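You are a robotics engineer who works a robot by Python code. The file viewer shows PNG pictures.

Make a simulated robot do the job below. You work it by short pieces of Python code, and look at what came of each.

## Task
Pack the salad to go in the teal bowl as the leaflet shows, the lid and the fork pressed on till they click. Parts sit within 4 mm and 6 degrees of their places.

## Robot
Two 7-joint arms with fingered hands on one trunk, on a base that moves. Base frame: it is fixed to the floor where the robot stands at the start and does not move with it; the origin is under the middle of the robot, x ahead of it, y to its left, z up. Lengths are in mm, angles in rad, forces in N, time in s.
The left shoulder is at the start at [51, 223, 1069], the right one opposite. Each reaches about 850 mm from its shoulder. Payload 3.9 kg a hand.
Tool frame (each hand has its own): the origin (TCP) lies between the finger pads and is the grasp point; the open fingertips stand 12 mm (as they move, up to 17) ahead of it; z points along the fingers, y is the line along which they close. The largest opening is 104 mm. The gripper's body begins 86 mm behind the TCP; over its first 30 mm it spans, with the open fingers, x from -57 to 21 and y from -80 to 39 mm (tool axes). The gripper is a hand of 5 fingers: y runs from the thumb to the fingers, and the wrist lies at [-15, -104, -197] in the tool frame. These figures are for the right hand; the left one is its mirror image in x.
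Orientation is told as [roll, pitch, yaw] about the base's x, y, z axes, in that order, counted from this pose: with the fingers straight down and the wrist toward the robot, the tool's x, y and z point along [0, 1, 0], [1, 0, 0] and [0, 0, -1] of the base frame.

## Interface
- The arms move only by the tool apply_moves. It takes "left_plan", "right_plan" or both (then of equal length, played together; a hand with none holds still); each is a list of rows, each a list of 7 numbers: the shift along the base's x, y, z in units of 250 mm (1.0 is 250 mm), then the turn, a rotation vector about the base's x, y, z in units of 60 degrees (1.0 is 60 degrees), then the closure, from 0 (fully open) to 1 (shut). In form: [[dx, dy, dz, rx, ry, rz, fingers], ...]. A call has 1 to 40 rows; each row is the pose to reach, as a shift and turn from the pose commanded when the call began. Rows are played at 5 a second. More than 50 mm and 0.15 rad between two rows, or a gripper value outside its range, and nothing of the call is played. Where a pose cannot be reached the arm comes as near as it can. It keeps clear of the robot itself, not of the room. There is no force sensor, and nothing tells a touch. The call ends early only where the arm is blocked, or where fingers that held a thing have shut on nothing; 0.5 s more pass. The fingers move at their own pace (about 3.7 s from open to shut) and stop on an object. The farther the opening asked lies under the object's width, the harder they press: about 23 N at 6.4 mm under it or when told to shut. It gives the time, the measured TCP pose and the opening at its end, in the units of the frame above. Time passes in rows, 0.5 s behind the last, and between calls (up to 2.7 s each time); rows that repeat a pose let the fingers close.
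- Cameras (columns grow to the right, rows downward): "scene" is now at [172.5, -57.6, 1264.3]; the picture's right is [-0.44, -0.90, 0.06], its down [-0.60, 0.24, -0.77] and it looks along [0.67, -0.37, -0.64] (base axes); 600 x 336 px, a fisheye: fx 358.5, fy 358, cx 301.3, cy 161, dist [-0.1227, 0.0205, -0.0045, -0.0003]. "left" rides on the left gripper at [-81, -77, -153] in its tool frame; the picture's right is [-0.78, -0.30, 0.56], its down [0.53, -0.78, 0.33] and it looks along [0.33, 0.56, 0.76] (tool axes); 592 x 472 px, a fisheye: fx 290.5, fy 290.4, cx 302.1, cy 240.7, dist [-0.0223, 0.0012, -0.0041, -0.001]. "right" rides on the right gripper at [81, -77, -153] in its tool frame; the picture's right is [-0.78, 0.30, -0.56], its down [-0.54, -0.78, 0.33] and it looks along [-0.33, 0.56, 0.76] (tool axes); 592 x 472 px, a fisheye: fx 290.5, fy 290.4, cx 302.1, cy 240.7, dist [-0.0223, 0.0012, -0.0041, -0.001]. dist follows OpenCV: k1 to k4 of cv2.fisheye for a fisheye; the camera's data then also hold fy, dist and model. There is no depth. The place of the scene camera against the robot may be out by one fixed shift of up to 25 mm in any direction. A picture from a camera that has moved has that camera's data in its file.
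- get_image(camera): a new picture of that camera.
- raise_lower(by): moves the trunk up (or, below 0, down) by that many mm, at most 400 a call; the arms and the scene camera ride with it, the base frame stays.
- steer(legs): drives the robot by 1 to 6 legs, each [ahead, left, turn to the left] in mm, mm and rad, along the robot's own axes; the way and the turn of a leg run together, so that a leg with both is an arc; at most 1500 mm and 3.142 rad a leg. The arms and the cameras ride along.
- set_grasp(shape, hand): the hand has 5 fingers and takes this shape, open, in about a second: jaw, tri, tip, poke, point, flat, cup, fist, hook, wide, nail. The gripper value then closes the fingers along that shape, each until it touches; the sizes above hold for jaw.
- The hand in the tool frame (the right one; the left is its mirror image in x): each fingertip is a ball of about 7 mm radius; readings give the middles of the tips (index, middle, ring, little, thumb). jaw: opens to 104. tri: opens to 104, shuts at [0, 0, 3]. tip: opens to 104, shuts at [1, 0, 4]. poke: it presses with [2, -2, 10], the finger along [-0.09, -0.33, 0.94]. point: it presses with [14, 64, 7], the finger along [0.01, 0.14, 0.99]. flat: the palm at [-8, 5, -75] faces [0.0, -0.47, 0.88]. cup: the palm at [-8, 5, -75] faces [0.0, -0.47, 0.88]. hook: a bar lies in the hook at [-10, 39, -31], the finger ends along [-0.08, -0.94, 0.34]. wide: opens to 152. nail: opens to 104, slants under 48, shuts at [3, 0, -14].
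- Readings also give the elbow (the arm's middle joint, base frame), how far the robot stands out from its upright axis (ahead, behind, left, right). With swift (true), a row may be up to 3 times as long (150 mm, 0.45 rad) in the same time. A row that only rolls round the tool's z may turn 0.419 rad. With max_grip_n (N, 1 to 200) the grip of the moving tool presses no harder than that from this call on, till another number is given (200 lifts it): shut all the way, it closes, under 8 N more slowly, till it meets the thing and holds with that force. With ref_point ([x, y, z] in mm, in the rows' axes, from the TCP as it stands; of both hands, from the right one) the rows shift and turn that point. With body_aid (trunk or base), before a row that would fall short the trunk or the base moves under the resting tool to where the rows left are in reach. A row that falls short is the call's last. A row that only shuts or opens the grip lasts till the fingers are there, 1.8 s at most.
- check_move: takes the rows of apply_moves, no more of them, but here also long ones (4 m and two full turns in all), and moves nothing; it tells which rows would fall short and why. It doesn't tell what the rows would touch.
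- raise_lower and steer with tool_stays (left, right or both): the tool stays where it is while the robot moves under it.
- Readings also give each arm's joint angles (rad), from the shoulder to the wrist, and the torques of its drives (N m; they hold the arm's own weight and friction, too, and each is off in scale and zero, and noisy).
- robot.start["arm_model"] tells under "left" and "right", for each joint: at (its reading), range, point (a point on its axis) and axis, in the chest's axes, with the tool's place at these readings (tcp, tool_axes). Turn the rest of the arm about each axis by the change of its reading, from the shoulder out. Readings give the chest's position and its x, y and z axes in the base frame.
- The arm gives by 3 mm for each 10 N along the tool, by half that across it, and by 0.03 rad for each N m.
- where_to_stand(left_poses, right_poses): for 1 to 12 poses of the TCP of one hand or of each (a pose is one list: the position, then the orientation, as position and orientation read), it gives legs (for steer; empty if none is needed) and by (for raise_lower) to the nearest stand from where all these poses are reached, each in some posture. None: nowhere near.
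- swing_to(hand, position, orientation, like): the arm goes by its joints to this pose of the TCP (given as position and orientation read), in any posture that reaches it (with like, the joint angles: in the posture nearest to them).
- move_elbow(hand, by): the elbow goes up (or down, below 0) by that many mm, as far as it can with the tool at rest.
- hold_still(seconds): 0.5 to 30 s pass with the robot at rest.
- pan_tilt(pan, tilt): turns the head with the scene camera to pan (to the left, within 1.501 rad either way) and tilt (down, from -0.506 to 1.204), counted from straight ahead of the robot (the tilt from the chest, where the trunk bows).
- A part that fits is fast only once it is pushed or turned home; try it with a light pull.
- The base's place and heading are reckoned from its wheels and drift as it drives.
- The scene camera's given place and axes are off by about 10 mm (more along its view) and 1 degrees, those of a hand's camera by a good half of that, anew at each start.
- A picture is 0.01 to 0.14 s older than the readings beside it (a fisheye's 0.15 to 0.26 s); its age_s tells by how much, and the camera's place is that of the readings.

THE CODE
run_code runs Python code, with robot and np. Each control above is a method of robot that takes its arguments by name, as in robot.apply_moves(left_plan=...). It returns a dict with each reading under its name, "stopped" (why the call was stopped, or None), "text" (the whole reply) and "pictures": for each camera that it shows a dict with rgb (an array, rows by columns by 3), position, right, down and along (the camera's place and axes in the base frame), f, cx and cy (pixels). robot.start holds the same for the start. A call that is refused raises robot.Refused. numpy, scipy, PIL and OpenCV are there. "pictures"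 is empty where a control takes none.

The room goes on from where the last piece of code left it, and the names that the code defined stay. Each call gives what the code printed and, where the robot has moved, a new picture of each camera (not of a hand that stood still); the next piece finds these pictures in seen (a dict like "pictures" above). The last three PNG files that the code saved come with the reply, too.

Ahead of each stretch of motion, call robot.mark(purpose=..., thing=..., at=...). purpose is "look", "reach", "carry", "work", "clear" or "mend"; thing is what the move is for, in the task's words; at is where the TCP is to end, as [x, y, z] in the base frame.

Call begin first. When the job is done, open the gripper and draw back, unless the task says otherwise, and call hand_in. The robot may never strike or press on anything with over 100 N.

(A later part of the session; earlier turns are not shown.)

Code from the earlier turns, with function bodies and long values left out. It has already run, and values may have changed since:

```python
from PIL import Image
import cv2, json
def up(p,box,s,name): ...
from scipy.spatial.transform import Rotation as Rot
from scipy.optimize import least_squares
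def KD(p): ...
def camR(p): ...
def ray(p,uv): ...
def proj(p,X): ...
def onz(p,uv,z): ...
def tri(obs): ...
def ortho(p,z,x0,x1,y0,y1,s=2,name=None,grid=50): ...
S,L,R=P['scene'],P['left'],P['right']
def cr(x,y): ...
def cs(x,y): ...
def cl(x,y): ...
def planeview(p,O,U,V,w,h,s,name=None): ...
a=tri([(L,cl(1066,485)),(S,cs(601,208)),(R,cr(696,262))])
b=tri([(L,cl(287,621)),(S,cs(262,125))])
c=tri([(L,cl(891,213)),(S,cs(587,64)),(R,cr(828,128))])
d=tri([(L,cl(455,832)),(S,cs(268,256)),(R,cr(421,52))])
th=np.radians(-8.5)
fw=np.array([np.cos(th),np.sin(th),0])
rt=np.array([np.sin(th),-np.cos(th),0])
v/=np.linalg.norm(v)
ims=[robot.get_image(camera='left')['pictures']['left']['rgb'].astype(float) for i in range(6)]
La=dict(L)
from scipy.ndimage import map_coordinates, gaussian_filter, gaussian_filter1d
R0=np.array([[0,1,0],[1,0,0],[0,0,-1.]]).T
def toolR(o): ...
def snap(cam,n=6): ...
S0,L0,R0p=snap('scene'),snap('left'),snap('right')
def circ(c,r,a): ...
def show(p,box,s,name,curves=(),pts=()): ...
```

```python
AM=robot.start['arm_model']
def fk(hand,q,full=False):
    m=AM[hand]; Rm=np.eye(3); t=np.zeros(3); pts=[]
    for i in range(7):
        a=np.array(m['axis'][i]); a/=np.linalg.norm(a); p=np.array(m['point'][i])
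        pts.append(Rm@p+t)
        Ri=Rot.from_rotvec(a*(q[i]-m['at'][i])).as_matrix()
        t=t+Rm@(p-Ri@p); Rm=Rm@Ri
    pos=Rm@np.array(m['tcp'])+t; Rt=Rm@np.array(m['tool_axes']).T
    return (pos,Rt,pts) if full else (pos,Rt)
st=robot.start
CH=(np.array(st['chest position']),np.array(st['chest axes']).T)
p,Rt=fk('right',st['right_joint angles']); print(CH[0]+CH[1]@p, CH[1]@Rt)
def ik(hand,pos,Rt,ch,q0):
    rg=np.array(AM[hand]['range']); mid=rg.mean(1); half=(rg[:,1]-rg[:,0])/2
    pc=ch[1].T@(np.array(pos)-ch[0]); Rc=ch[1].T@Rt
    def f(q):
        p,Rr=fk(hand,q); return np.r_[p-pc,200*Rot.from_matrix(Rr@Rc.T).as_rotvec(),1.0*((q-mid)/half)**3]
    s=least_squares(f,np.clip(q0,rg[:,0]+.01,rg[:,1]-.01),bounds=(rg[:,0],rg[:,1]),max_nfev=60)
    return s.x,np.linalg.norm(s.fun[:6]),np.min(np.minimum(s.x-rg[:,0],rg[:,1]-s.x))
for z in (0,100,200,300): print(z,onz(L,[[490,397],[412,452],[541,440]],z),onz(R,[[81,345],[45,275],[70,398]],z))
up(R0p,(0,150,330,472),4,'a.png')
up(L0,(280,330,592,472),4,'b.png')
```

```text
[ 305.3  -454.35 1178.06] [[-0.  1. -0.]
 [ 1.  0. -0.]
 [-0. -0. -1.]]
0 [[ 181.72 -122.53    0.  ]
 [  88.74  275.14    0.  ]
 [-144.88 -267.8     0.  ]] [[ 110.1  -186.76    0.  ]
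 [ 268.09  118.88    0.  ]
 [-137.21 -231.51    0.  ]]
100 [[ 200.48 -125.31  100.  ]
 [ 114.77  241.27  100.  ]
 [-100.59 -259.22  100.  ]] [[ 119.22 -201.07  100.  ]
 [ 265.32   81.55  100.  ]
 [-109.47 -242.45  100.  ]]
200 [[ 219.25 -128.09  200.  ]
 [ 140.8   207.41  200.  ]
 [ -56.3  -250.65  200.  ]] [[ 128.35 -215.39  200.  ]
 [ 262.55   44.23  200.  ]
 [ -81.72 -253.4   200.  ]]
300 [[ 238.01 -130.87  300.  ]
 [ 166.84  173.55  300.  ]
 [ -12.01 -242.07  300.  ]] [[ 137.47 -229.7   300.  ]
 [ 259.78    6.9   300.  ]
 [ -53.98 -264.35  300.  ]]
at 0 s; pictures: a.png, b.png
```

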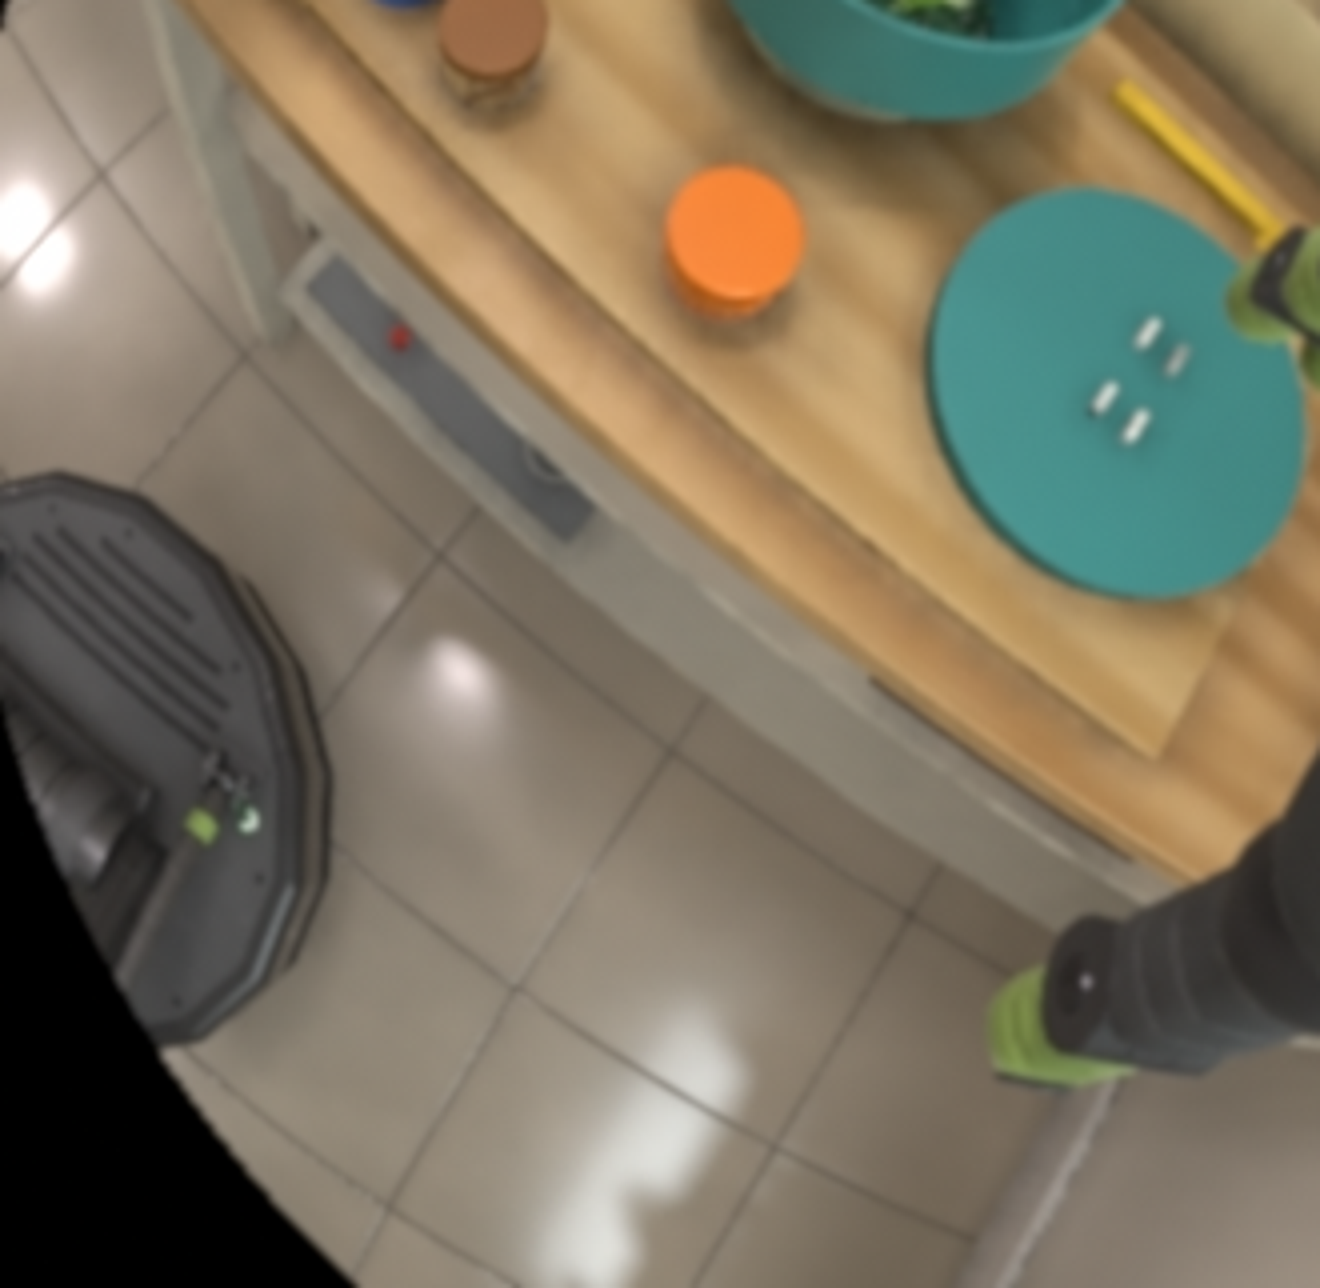

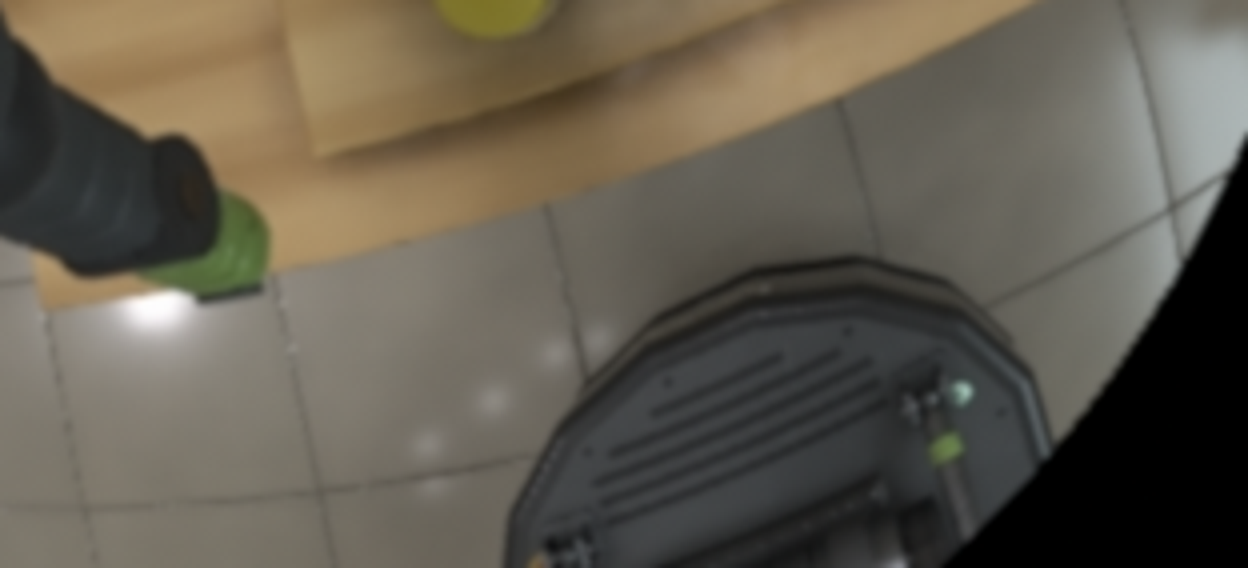

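```python
w=onz(R,[[250,470],[276,424]],0); print('wall',w,w@rt, 'leg', onz(R,[[68,236]],0)@fw, onz(S,[cs(1190,748)],0)@fw,onz(S,[cs(1190,748)],0)@rt)
def chest(bx,by,h,dz):
    Rz=Rot.from_euler('z',h).as_matrix(); return (np.array([bx,by,dz])+Rz@CH[0],Rz@CH[1])
poses=[(640,-127,915,0.7),(640,-127,1050,0.7),(615,-325,1050,0.2),(468,-212,910,0.2),(622,-275,1050,0.0),(457,-345,910,0.1),(608,-375,1050,0.0),(484,-146,910,1.1),(665,-332,1050,1.2),(665,-332,970,1.2),(487,-83,910,1.1),(565,-318,1050,1.2),(530,-520,905,1.42),(530,-520,1030,1.42),(612,-347,1030,-0.15),(650,-530,890,-0.15),(650,-530,1030,-0.15)]
q0=np.array([0.8,0.8,0.5,1.2,1.0,-1.0,0.3])
import time
t0=time.time()
for f_ in (110,):
  for r_ in (100,200,300):
    for h in (-0.148,0.1):
      for dz in (0,100,190):
        b=fw*f_+rt*r_; ch=chest(b[0],b[1],h,dz)
        out=[ik('right',p[:3],toolR([0,0,p[3]]),ch,q0) for p in poses]
        print(f_,r_,h,dz,' '.join(('%.2f'%o[2] if o[1]<1 else 'X%3d'%o[1]) for o in out))
print(time.time()-t0)
```

```text
wall [[ -122.99 -1133.01     0.  ]
 [  165.6  -1181.29     0.  ]] [1138.74 1143.83] leg [457.6] [500.86] [1037.9]
110 100 -0.148 0 0.66 0.64 0.54 0.15 0.57 0.05 0.49 0.44 0.49 0.55 0.53 0.57 0.42 0.21 0.39 0.64 0.48
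110 100 -0.148 100 0.66 0.67 0.57 0.17 0.60 0.06 0.55 0.45 0.58 0.64 0.55 0.67 0.54 0.37 0.50 0.70 0.65
110 100 -0.148 190 0.63 0.67 0.58 0.28 0.59 0.19 0.53 0.55 0.65 0.72 0.64 0.75 0.61 0.51 0.57 0.87 0.63
110 100 0.1 0 0.64 0.69 0.45 X  7 0.47 X 25 0.41 0.23 0.47 0.63 0.32 0.49 0.51 0.39 0.42 0.70 0.39
110 100 0.1 100 0.70 0.72 0.45 X  5 0.38 X 24 0.42 0.24 0.62 0.67 0.34 0.58 0.64 0.45 0.38 0.76 0.62
110 100 0.1 190 0.81 0.71 0.42 0.11 0.37 0.04 0.39 0.35 0.72 0.74 0.44 0.55 0.69 0.60 0.39 0.85 0.73
110 200 -0.148 0 0.39 0.34 0.59 0.37 0.57 0.13 0.57 0.63 0.56 0.65 0.44 0.65 0.54 0.38 0.49 0.57 0.55
110 200 -0.148 100 0.39 0.39 0.64 0.28 0.60 0.14 0.60 0.59 0.67 0.71 0.42 0.76 0.66 0.55 0.47 0.68 0.53
110 200 -0.148 190 0.36 0.40 0.69 0.34 0.66 0.26 0.58 0.56 0.77 0.71 0.38 0.73 0.69 0.66 0.62 0.80 0.65
110 200 0.1 0 0.73 0.69 0.45 0.18 0.36 X 12 0.47 0.43 0.58 0.59 0.58 0.60 0.58 0.34 0.38 0.64 0.33
110 200 0.1 100 0.72 0.72 0.44 0.20 0.46 X 10 0.47 0.44 0.67 0.65 0.60 0.60 0.73 0.54 0.43 0.67 0.58
110 200 0.1 190 0.67 0.74 0.47 0.28 0.48 0.09 0.37 0.54 0.66 0.74 0.64 0.57 0.79 0.67 0.32 0.77 0.59
110 300 -0.148 0 0.04 X  5 0.58 0.33 0.37 0.32 0.57 0.33 0.44 0.50 0.13 0.66 0.61 0.50 0.55 0.68 0.48
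110 300 -0.148 100 0.04 0.03 0.61 0.29 0.40 0.33 0.57 0.31 0.51 0.53 0.12 0.71 0.65 0.64 0.53 0.62 0.60
110 300 -0.148 190 X  1 0.05 0.61 0.30 0.41 0.31 0.67 0.30 0.53 0.50 0.12 0.71 0.72 0.64 0.58 0.75 0.64
110 300 0.1 0 0.43 0.37 0.51 0.48 0.51 0.13 0.37 0.61 0.63 0.66 0.42 0.69 0.63 0.45 0.46 0.36 0.40
110 300 0.1 100 0.43 0.42 0.60 0.31 0.53 0.15 0.48 0.59 0.69 0.69 0.40 0.72 0.65 0.61 0.40 0.48 0.37
110 300 0.1 190 0.38 0.43 0.60 0.26 0.49 0.27 0.49 0.55 0.70 0.82 0.40 0.69 0.75 0.63 0.32 0.66 0.44
21.57821273803711
at 0 s; pictures: none, as the robot has not moved
```

```python
robot.mark(purpose='reach',thing='tray for the teal bowl',at=[310,-680,1296])
r=robot.steer(legs=[[87,-177,-0.148]]); print(r['stopped'])
r=robot.raise_lower(by=120); print(r['stopped'])
robot.mark(purpose='look',thing='teal bowl',at=r['right_position'])
r=robot.pan_tilt(pan=-0.13,tilt=0.80); print(r['text'])
last=r
```

```text
None
None
time: 5.6
left_position: [553.6, -340.6, 1246.9]
left_orientation: [0.002, -0.003, -0.152]
left_gripper_width: 103.9
left_shape: jaw
left_fingertips: [[-6.5, 57.1, 1.9], [11.1, 58.3, 4.0], [28.0, 59.3, -0.2], [42.6, 57.5, -19.2], [0.7, -58.5, 1.7]]
left_joint angles: [1.738, -0.11, -0.89, 1.272, 0.796, -2.009, 1.019]
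left_joint torques: [16.84, 0.43, 5.01, 0.78, -0.71, 0.33, 0.09]
left_elbow: [429.1, -67.9, 1257.7]
right_position: [307.3, -685.6, 1294.5]
right_orientation: [0.0, -0.002, -0.151]
right_gripper_width: 103.5
right_shape: jaw
right_fingertips: [[6.1, 58.6, 3.2], [-10.1, 59.0, 4.3], [-28.3, 59.0, -0.1], [-43.3, 56.1, -18.6], [0.0, -59.9, 2.1]]
right_joint angles: [0.494, 1.826, 0.365, 1.785, 1.855, -1.688, 0.298]
right_joint torques: [3.71, 9.78, 3.96, -2.52, -0.28, 1.08, 0.19]
right_elbow: [-13.8, -720.3, 1285.8]
trunk travel left (down, up): [-311.0, 80.0]
robot x, y, heading: [76.6, -191.6, -0.155]
stands out: [574.0, 360.0, 280.0, 610.0]
chest position: [49.5, -187.7, 1199.2]
chest axes: [[0.9882, -0.151, -0.0244], [0.1511, 0.9885, 0.0026], [0.0237, -0.0063, 0.9997]]
head pan, tilt: [-0.127, 0.798]
at 6 s; pictures: scene, right, left
```

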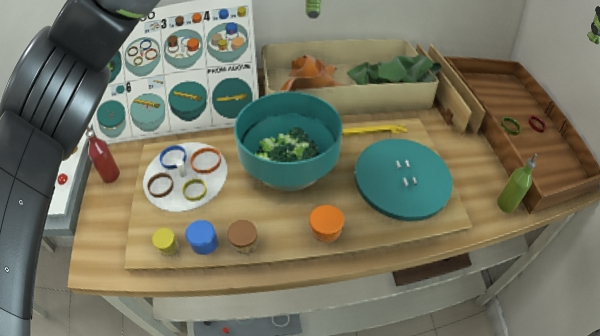

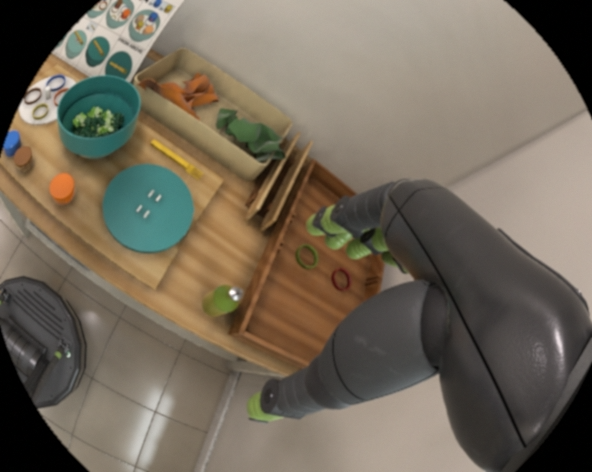

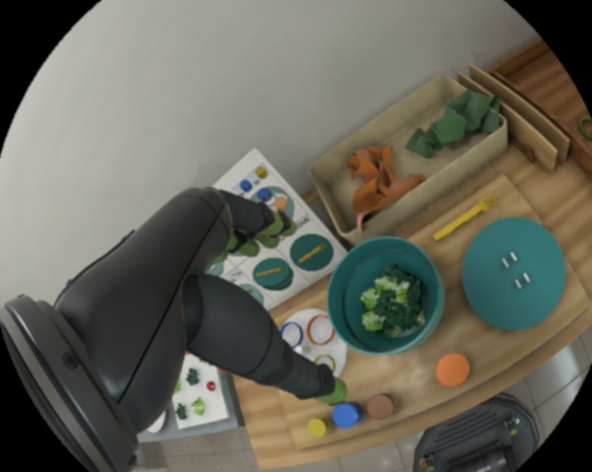

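```python
S1,L1,R1=snap('scene'),snap('left'),snap('right')
show(S1,(120,80,480,280),4,'a.png')
show(L1,(270,170,592,460),4,'b.png')
show(R1,(0,50,260,300),5,'c.png');
```

```text
at 6 s; pictures: a.png, b.png, c.png
```

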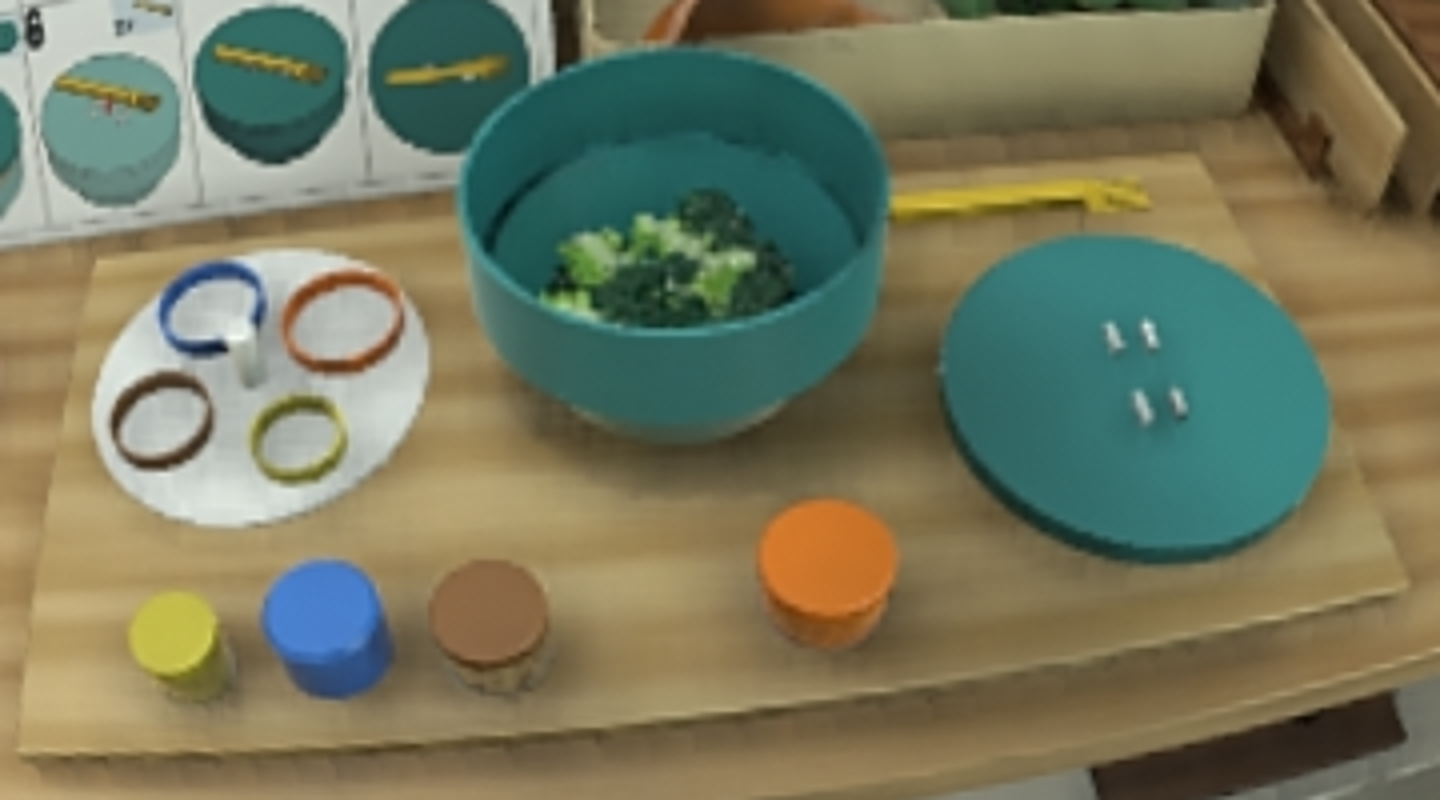

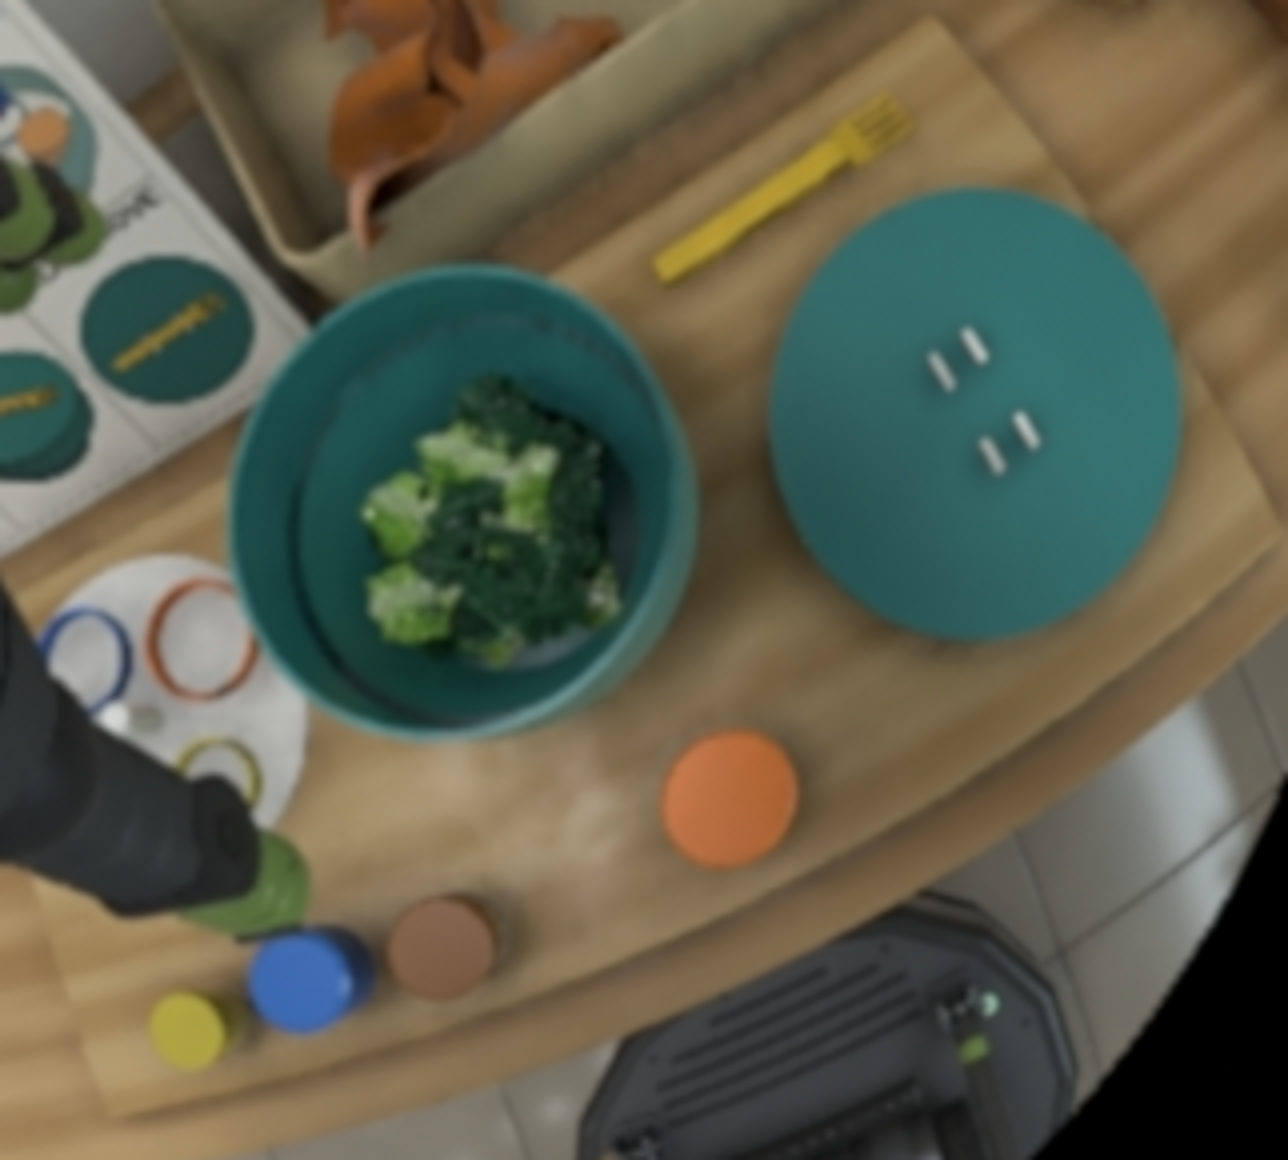

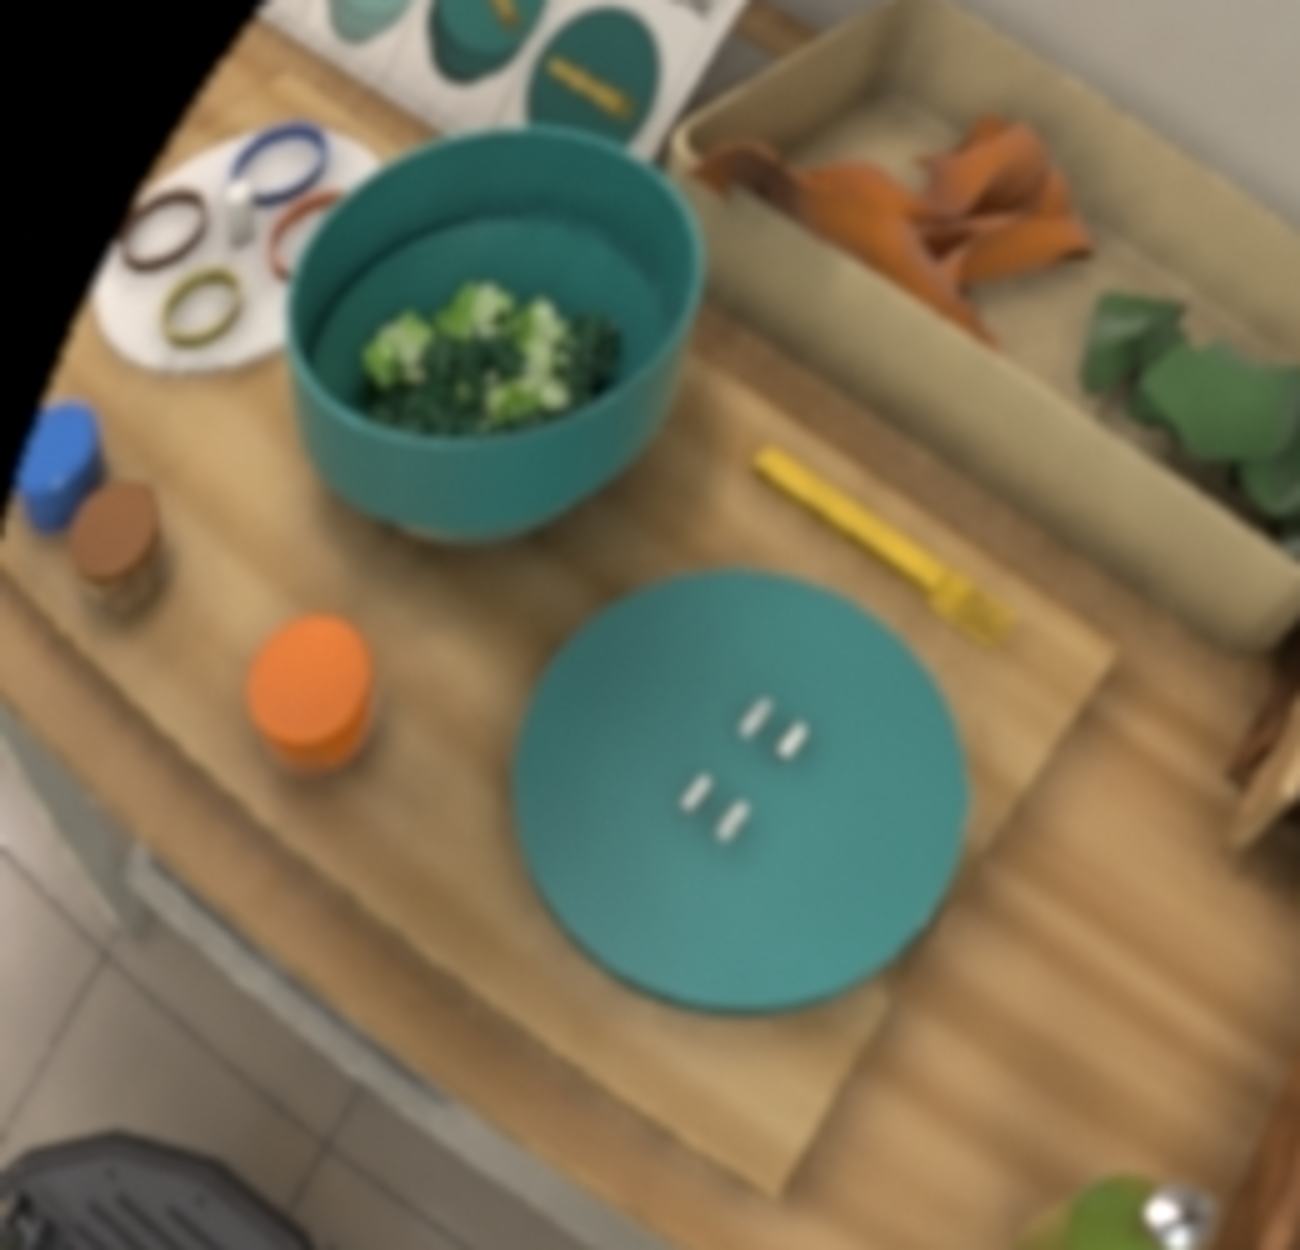

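```python
IM={'S0':S0,'L0':L0,'R0':R0p,'S1':S1,'L1':L1,'R1':R1}
def cv_(box,s): return lambda x,y: np.array([box[0]+(x+.5)/s-.5,box[1]+(y+.5)/s-.5])
s1=cv_((120,80),4); l1=cv_((270,170),4); r1=cv_((0,50),5); l0=cv_((320,60),4)
OP=[] # image,name,uv,sigma
def addp(im,f,d,sg=0.6):
    for k,v in d.items(): OP.append((im,k,f(*v),sg))
addp('S0',cs,dict(olive=(489,539),blue=(599,511),brown=(722,498),orange=(929,446),knob=(495,352),bFL=(359,651),bFR=(1236,459),bBL=(362,326),c1=(1042,333),c2=(1062,330),c3=(1072,368),c4=(1091,365)),0.8)
addp('R0',cr,dict(olive=(145,392),blue=(219,457),brown=(292,547),orange=(503,726),knob=(393,274),c1=(865,816),c2=(891,839),c3=(827,873),c4=(854,898),bFL=(20,393),bBL=(413,178)))
addp('R0',cv_((0,150),4),dict(bFR=(1157,755)))
addp('L0',l0,dict(olive=(332,1056),blue=(512,965),brown=(717,894),orange=(1034,689),knob=(243,609),bFL=(158,1238),bBL=(2,563)))
addp('S1',s1,dict(olive=(175,633),blue=(324,612),brown=(489,612),orange=(828,557),knob=(238,330),bFL=(20,752),bFR=(1408,586),bBL=(96,262),bBR=(1197,153),c1=(1113,334),c2=(1150,332),c3=(1142,405),c4=(1180,401)),0.8)
addp('L1',l1,dict(olive=(188,1031),blue=(301,982),brown=(441,948),orange=(730,799),knob=(114,717),bFL=(113,1117),bFR=(1279,537),bBR=(932,16),c1=(941,371),c2=(975,346),c3=(991,456),c4=(1027,431),fend=(661,271)))
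addp('R1',r1,dict(blue=(60,452),brown=(114,531),orange=(310,680),knob=(238,192),bFR=(777,1193),bBR=(1118,652),c1=(757,718),c2=(793,740),c3=(696,794),c4=(732,821),fend=(762,457)))
PT={}; CI={}; OC=[]
CC={c:np.zeros(6) for c in('scene','left','right')}; PI={}; DR=np.zeros(3)
def corr(p,cc=None,pi=None,dr=None):
    q=dict(p); cc=CC[p['cam']] if cc is None else cc
    M=camR(p); pos=np.array(p['position'],float)+M@cc[:3]; M=M@Rot.from_rotvec(cc[3:]*1e-3).as_matrix()
    if pi is not None: pos=pos+pi[:3]; M=Rot.from_rotvec(pi[3:]*1e-3).as_matrix()@M
    if dr is not None:
        Z=Rot.from_euler('z',dr[2]*1e-3).as_matrix(); pos=Z@pos+[dr[0],dr[1],0]; M=Z@M
    q['position']=pos; q['right'],q['down'],q['along']=M.T; return q
def C(n): return corr(IM[n],None,PI.get(n),DR if n.endswith('0') and len(n)==2 else None)
def cres(p,c,uv):
    X=onz(p,uv,c[2]); a=np.arctan2(X[:,1]-c[1],X[:,0]-c[0])
    u0=proj(p,circ(c,c[3],a)); u1=proj(p,circ(c,c[3],a+0.01)); t=u1-u0; t/=np.linalg.norm(t,axis=1)[:,None]
    d=uv-u0; return d[:,0]*t[:,1]-d[:,1]*t[:,0]
EXTRA=[]
def BA(verbose=True):
    global DR
    for k in set(o[1] for o in OP):
        if k not in PT: PT[k]=tri([(C(o[0]),o[2]) for o in OP if o[1]==k])[0]
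    ims=sorted(set(o[0] for o in OP+OC)); pk=sorted(PT); ck=sorted(CI); cams=list(CC)
    x0=np.concatenate([CC[c] for c in cams]+[PI.get(i,np.zeros(6)) for i in ims]+[DR]+[PT[k] for k in pk]+[CI[k] for k in ck])
    def un(x):
        i=0; cc={};pi={};pt={};ci={}
        for c in cams: cc[c]=x[i:i+6]; i+=6
        for c in ims: pi[c]=x[i:i+6]; i+=6
        dr=x[i:i+3]; i+=3
        for c in pk: pt[c]=x[i:i+3]; i+=3
        for c in ck: ci[c]=x[i:i+4]; i+=4
        return cc,pi,dr,pt,ci
    cache={}
    def f(x,det=False):
        cc,pi,dr,pt,ci=un(x); ps={};ky={}
        for n in ims:
            d_=dr if n in('S0','L0','R0') else None
            key=(n,cc[IM[n]['cam']].tobytes(),pi[n].tobytes(),None if d_ is None else d_.tobytes()); ky[n]=key
            if key not in cache: cache[key]=corr(IM[n],cc[IM[n]['cam']],pi[n],d_)
            ps[n]=cache[key]
        res=[];dd=[]
        for j,(im,k,uv,sg) in enumerate(OP):
            key=('p',j,ky[im],pt[k].tobytes())
            if key not in cache: cache[key]=proj(ps[im],pt[k])-uv
            e=cache[key]; res.append(e/sg); dd.append((im,k,np.linalg.norm(e)))
        for j,(im,k,uv,sg) in enumerate(OC):
            key=('c',j,ky[im],ci[k].tobytes())
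            if key not in cache: cache[key]=cres(ps[im],ci[k],uv)
            e=cache[key]; res.append(e/np.sqrt(np.sqrt(1+(e/0.5)**2))/sg); dd.append((im,k,np.sqrt(np.mean(e**2))))
        for c in cams: res.append(cc[c]/(np.array([12,12,15,12,12,12]) if c=='scene' else np.array([3.5,3.5,5,7,7,7])))
        for n in ims: res.append(pi[n]/(np.array([1,1,1,3,3,3]) if IM[n]['cam']=='scene' else np.array([.6,.6,.6,2,2,2])))
        res.append(dr/np.array([5,5,8]))
        for ex in EXTRA: res.append(np.atleast_1d(ex(cc,pt,ci)))
        return dd if det else np.concatenate(res)
    s=least_squares(f,x0,method='lm',max_nfev=12*len(x0),xtol=1e-7,ftol=1e-5)
    cc,pi,dr,pt,ci=un(s.x); CC.update(cc); PI.update(pi); DR=dr; PT.update(pt); CI.update(ci)
    sd=un(np.sqrt(np.diag(np.linalg.pinv(s.jac.T@s.jac))))
    if verbose:
        print('cost',s.cost,len(s.fun),'drift',dr)
        for c in cams: print(c,cc[c],sd[0][c])
        for c in pk: print(c,pt[c],sd[3][c])
        for c in ck: print(c,ci[c],sd[4][c])
        print([(a,b,round(c,1)) for a,b,c in f(s.x,True) if c>0.9])
BA()
```

```text
cost 33.841139351683296 193 drift [ 0.34 -1.34  3.95]
scene [ -1.71  -2.03 -16.89  -3.33  18.32   8.31] [3.95 4.29 4.02 6.63 5.72 5.18]
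left [-2.26  3.34 -4.04  5.38 -3.76 -3.3 ] [2.93 2.73 3.39 4.89 5.27 4.36]
right [ 1.76 -0.93 11.12 -0.68  1.62 -3.25] [2.68 2.89 3.34 4.92 4.62 4.35]
bBL [766.53 -40.49 887.49] [7.64 6.92 7.57]
bBR [ 669.81 -661.4   882.67] [5.53 3.86 7.48]
bFL [465.83   9.05 881.57] [4.31 6.81 6.47]
bFR [ 370.51 -614.76  881.52] [3.67 3.18 6.38]
blue [ 488.77 -148.04  913.48] [4.03 5.14 5.85]
brown [ 471.21 -215.38  915.49] [3.86 4.56 5.71]
c1 [ 540.6  -528.55  903.2 ] [4.22 3.27 6.21]
c2 [ 537.3  -547.18  904.25] [4.21 3.26 6.23]
c3 [ 497.74 -521.8   902.92] [3.97 3.22 6.13]
c4 [ 494.07 -540.64  903.33] [3.96 3.2  6.15]
fend [ 667.51 -463.92  892.91] [5.53 3.67 7.7 ]
knob [ 649.09 -127.34  920.71] [5.21 5.57 6.13]
olive [491.52 -83.26 915.42] [4.15 5.75 5.94]
orange [ 458.63 -351.11  915.77] [3.71 3.7  5.65]
[('S0', 'knob', np.float64(1.1)), ('S0', 'bFR', np.float64(0.9)), ('S0', 'bBL', np.float64(1.5)), ('R0', 'bBL', np.float64(1.7)), ('R0', 'bFR', np.float64(1.0)), ('L0', 'bBL', np.float64(1.1)), ('S1', 'bFL', np.float64(1.1)), ('S1', 'bBL', np.float64(1.9)), ('R1', 'blue', np.float64(1.0))]
at 6 s; pictures: none, as the robot has not moved
```

```python
def tips(r,h='right'):
    return np.array(r[h+'_position'])+np.array(r[h+'_fingertips'])@toolR(r[h+'_orientation']).T
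def ball(p,X,r=7):
    d=X-p['position']; d/=np.linalg.norm(d); u=np.cross(d,[0,0,1.]); u/=np.linalg.norm(u); v=np.cross(d,u); a=np.linspace(0,2*np.pi,40)
    return proj(p,X+r*(np.outer(np.cos(a),u)+np.outer(np.sin(a),v)))
pa=R1; pb=corr(R1)
a=show(pa,(230,190,420,440),4,None,[ball(pa,t) for t in tips(last)]); b=show(pb,(230,190,420,440),4,None,[ball(pb,t) for t in tips(last)])
Image.fromarray(np.hstack([a,b])).save('a.png')
pa=L1; pb=corr(L1)
a=show(pa,(190,180,380,430),4,None,[ball(pa,t) for t in tips(last,'left')]); b=show(pb,(190,180,380,430),4,None,[ball(pb,t) for t in tips(last,'left')])
Image.fromarray(np.hstack([a,b])).save('b.png')
pa=C('S0')
a=show(pa,(90,0,210,120),6,None,[ball(pa,t) for t in tips(st,'left')]); b=show(pa,(480,0,600,120),6,None,[ball(pa,t) for t in tips(st)])
Image.fromarray(np.hstack([a,b])).save('c.png')
```

```text
at 6 s; pictures: a.png, b.png, c.png
```

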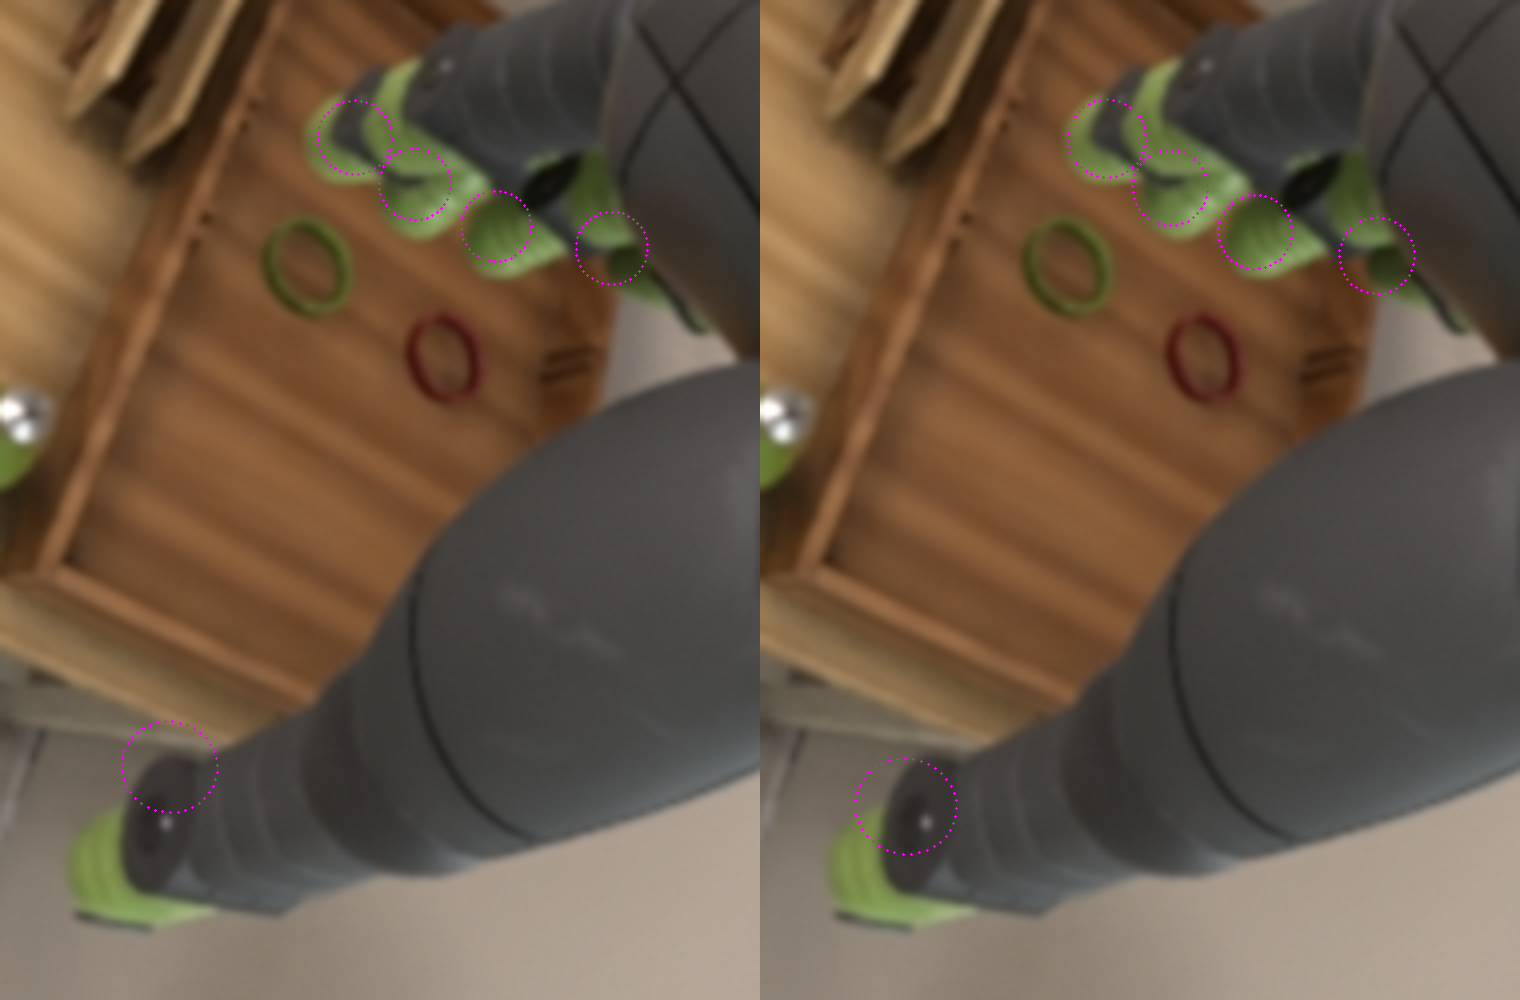

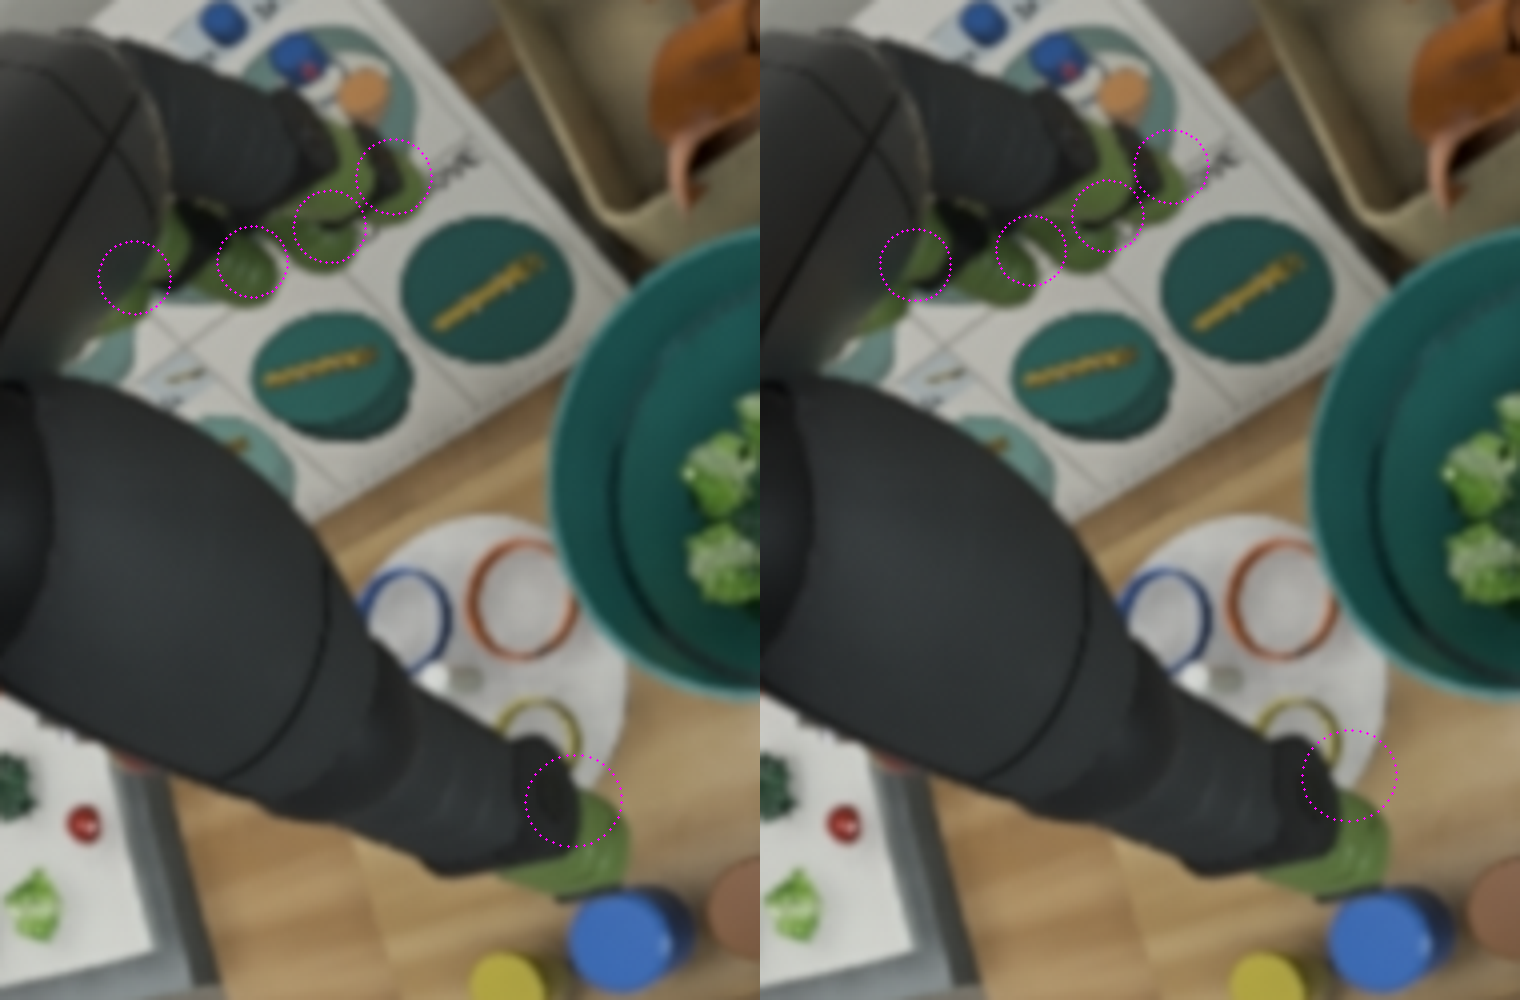

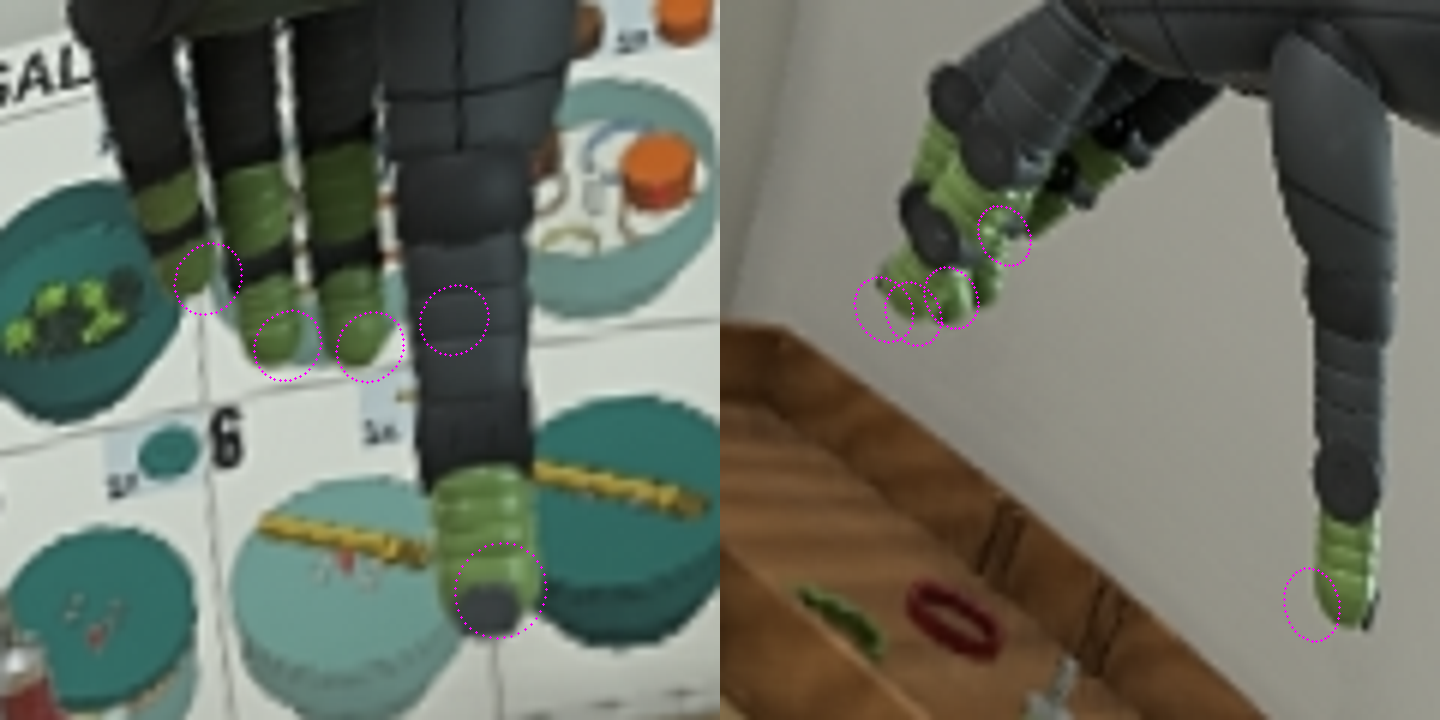

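```python
TH=-0.1516; fw=np.array([np.cos(TH),np.sin(TH),0]); rt=np.array([np.sin(TH),-np.cos(TH),0]); UP=np.array([0,0,1.])
CMD={h:[np.array(last[h+'_position'],float),Rot.from_euler('z',-0.152),0.0] for h in('left','right')}
def yawR(y): return y if isinstance(y,Rot) else Rot.from_euler('z',y)
def path(h,wps,v=45,w=0.13,n=None,blend=25,ease=True):
    # wps: (pos, yaw or Rot or None, grip or None) -> dense, corner-rounded, eased rows (absolute)
    p0,r0,g0=CMD[h]; K=[np.r_[p0,0,0,0,g0]]; rr=r0; g=g0
    for p,y,gg in wps:
        rr=rr if y is None else yawR(y); g=g if gg is None else gg
        K.append(np.r_[np.array(p,float),(rr*r0.inv()).as_rotvec(),g])
    K=np.array(K); d=np.diff(K,axis=0)
    c=np.maximum.reduce([np.linalg.norm(d[:,:3],axis=1)/v,np.linalg.norm(d[:,3:6],axis=1)/w,np.abs(d[:,6])/0.08,np.full(len(d),1e-3)])
    s=np.r_[0,np.cumsum(c)]; N=600; ss=np.linspace(0,s[-1],N)
    D=np.stack([np.interp(ss,s,K[:,i]) for i in range(7)],1)
    if len(wps)>1 and blend:
        sg=blend/v/2/(s[-1]/N); pad=np.r_[2*D[0]-D[:0:-1],D,2*D[-1]-D[-2::-1]]
        D=gaussian_filter1d(pad,sg,axis=0)[N-1:2*N-1]
    if n is None: n=max(1,int(np.ceil(s[-1]+(2 if ease else 0))))
    wt=np.ones(n)
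    if ease and n>=3:
        wt=np.minimum(1,np.minimum(np.arange(1,n+1),np.arange(n,0,-1))/3)
    u=np.cumsum(wt)/wt.sum()*s[-1]
    out=np.stack([np.interp(u,ss,D[:,i]) for i in range(7)],1); out[-1]=K[-1]
    return out
def rows(h,A):
    return [[*((a[:3]-CMD[h][0])/250),*(a[3:6]/np.radians(60)),float(np.clip(a[6],0,1))] for a in A]
LOG=[]
def play(right=None,left=None,check=True,**kw):
    global last
    pl={}
    if right is not None: pl['right_plan']=[[float(v) for v in x] for x in rows('right',right)]
    if left is not None: pl['left_plan']=[[float(v) for v in x] for x in rows('left',left)]
    if check=='only': print(robot.check_move(**pl)['text']); return
    r=robot.apply_moves(**pl,**kw); last=r
    for h,A in(('right',right),('left',left)):
        if A is not None:
            CMD[h]=[A[-1][:3].copy(),Rot.from_rotvec(A[-1][3:6])*CMD[h][1],float(A[-1][6])]
            print(h,'t',r['time'],'cmd',CMD[h][0],np.round(CMD[h][1].as_euler('xyz'),3).tolist(),'err',np.array(r[h+'_position'])-CMD[h][0],'ori',r[h+'_orientation'],'w',r[h+'_gripper_width'],'stopped',r['stopped'])
            print('   q',r[h+'_joint angles'],'tq',r[h+'_joint torques']); print('   tips',r[h+'_fingertips'])
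    LOG.append(({k:v for k,v in r.items() if k!='pictures'},CMD['right'][0].copy(),CMD['right'][1]))
    return r
def grip(w): return float(np.clip(1-w/104,0,1))
Ar=path('right',[([520,-500,1110],0.15,0.0)],n=14); Al=path('left',[([520,-50,1220],-0.6,0),([450,130,1130],-1.0,0)],n=14)
print(np.linalg.norm(np.diff(Al[:,:3],axis=0),axis=1).max())
play(Ar,Al,check='only')
```

```text
42.23691306934485
every row is in reach
left fingertips at the last pose, as now bent (base frame): [[476.0, 80.0, 1128.0], [491.0, 89.0, 1127.0], [505.0, 97.0, 1131.0], [516.0, 108.0, 1150.0], [418.0, 182.0, 1129.0]]
right fingertips at the last pose, as now bent (base frame): [[576.0, -484.0, 1110.0], [579.0, -501.0, 1109.0], [582.0, -518.0, 1113.0], [582.0, -533.0, 1132.0], [461.0, -508.0, 1111.0]]
at 6 s; pictures: scene
```

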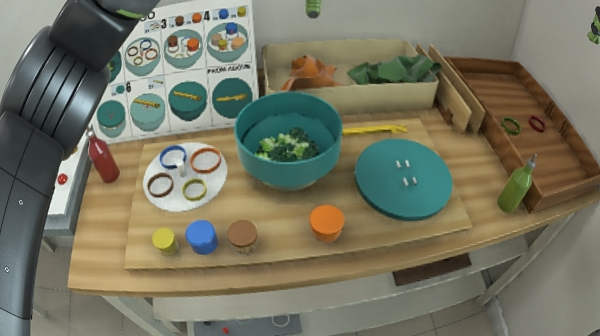

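```python
robot.mark(purpose='reach',thing='tray',at=[649,-127,912])
r=robot.set_grasp(shape='tri',hand='right'); print(r['right_fingertips'])
Ar=path('right',[([520,-500,1110],0.15,grip(70))],n=14)
play(Ar,Al)
def grab(n,cams='SLR'):
    for c in cams:
        p=snap({'S':'scene','L':'left','R':'right'}[c]); p['rd']={k:v for k,v in last.items() if k!='pictures'}; IM[c+str(n)]=p
grab(2)
```

```text
[[9.1, 57.7, 3.2], [-8.9, 59.3, 3.7], [-24.4, -6.5, -52.4], [-36.3, -8.5, -54.2], [0.0, -59.9, 2.1]]
right t 10.5 cmd [ 520. -500. 1110.] [0.0, 0.0, 0.15] err [-0.3  1.6  3. ] ori [0.002, -0.002, 0.151] w 69.5 stopped None
   q [-0.515, 2.334, 0.562, 1.909, 1.815, -0.684, 0.56] tq [12.41, 5.15, 4.96, -3.52, -0.27, 0.82, 0.17]
   tips [[9.1, 41.5, 3.9], [-8.6, 41.7, 4.0], [-24.7, -6.7, -56.0], [-36.2, -8.2, -61.6], [0.0, -42.3, 3.3]]
left t 10.5 cmd [ 450.  130. 1130.] [0.0, 0.0, -1.0] err [ 1.   1.8 -0.9] ori [0.001, -0.003, -0.997] w 103.6 stopped None
   q [1.408, 1.681, -0.949, 2.023, 2.065, -1.36, -0.433] tq [5.85, 1.53, 6.51, -1.18, 0.25, 0.53, 0.13]
   tips [[-6.5, 57.1, 1.9], [11.1, 58.3, 4.0], [28.0, 59.3, -0.2], [42.6, 57.5, -19.2], [0.7, -58.5, 1.7]]
at 10 s; pictures: scene, right, left
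```

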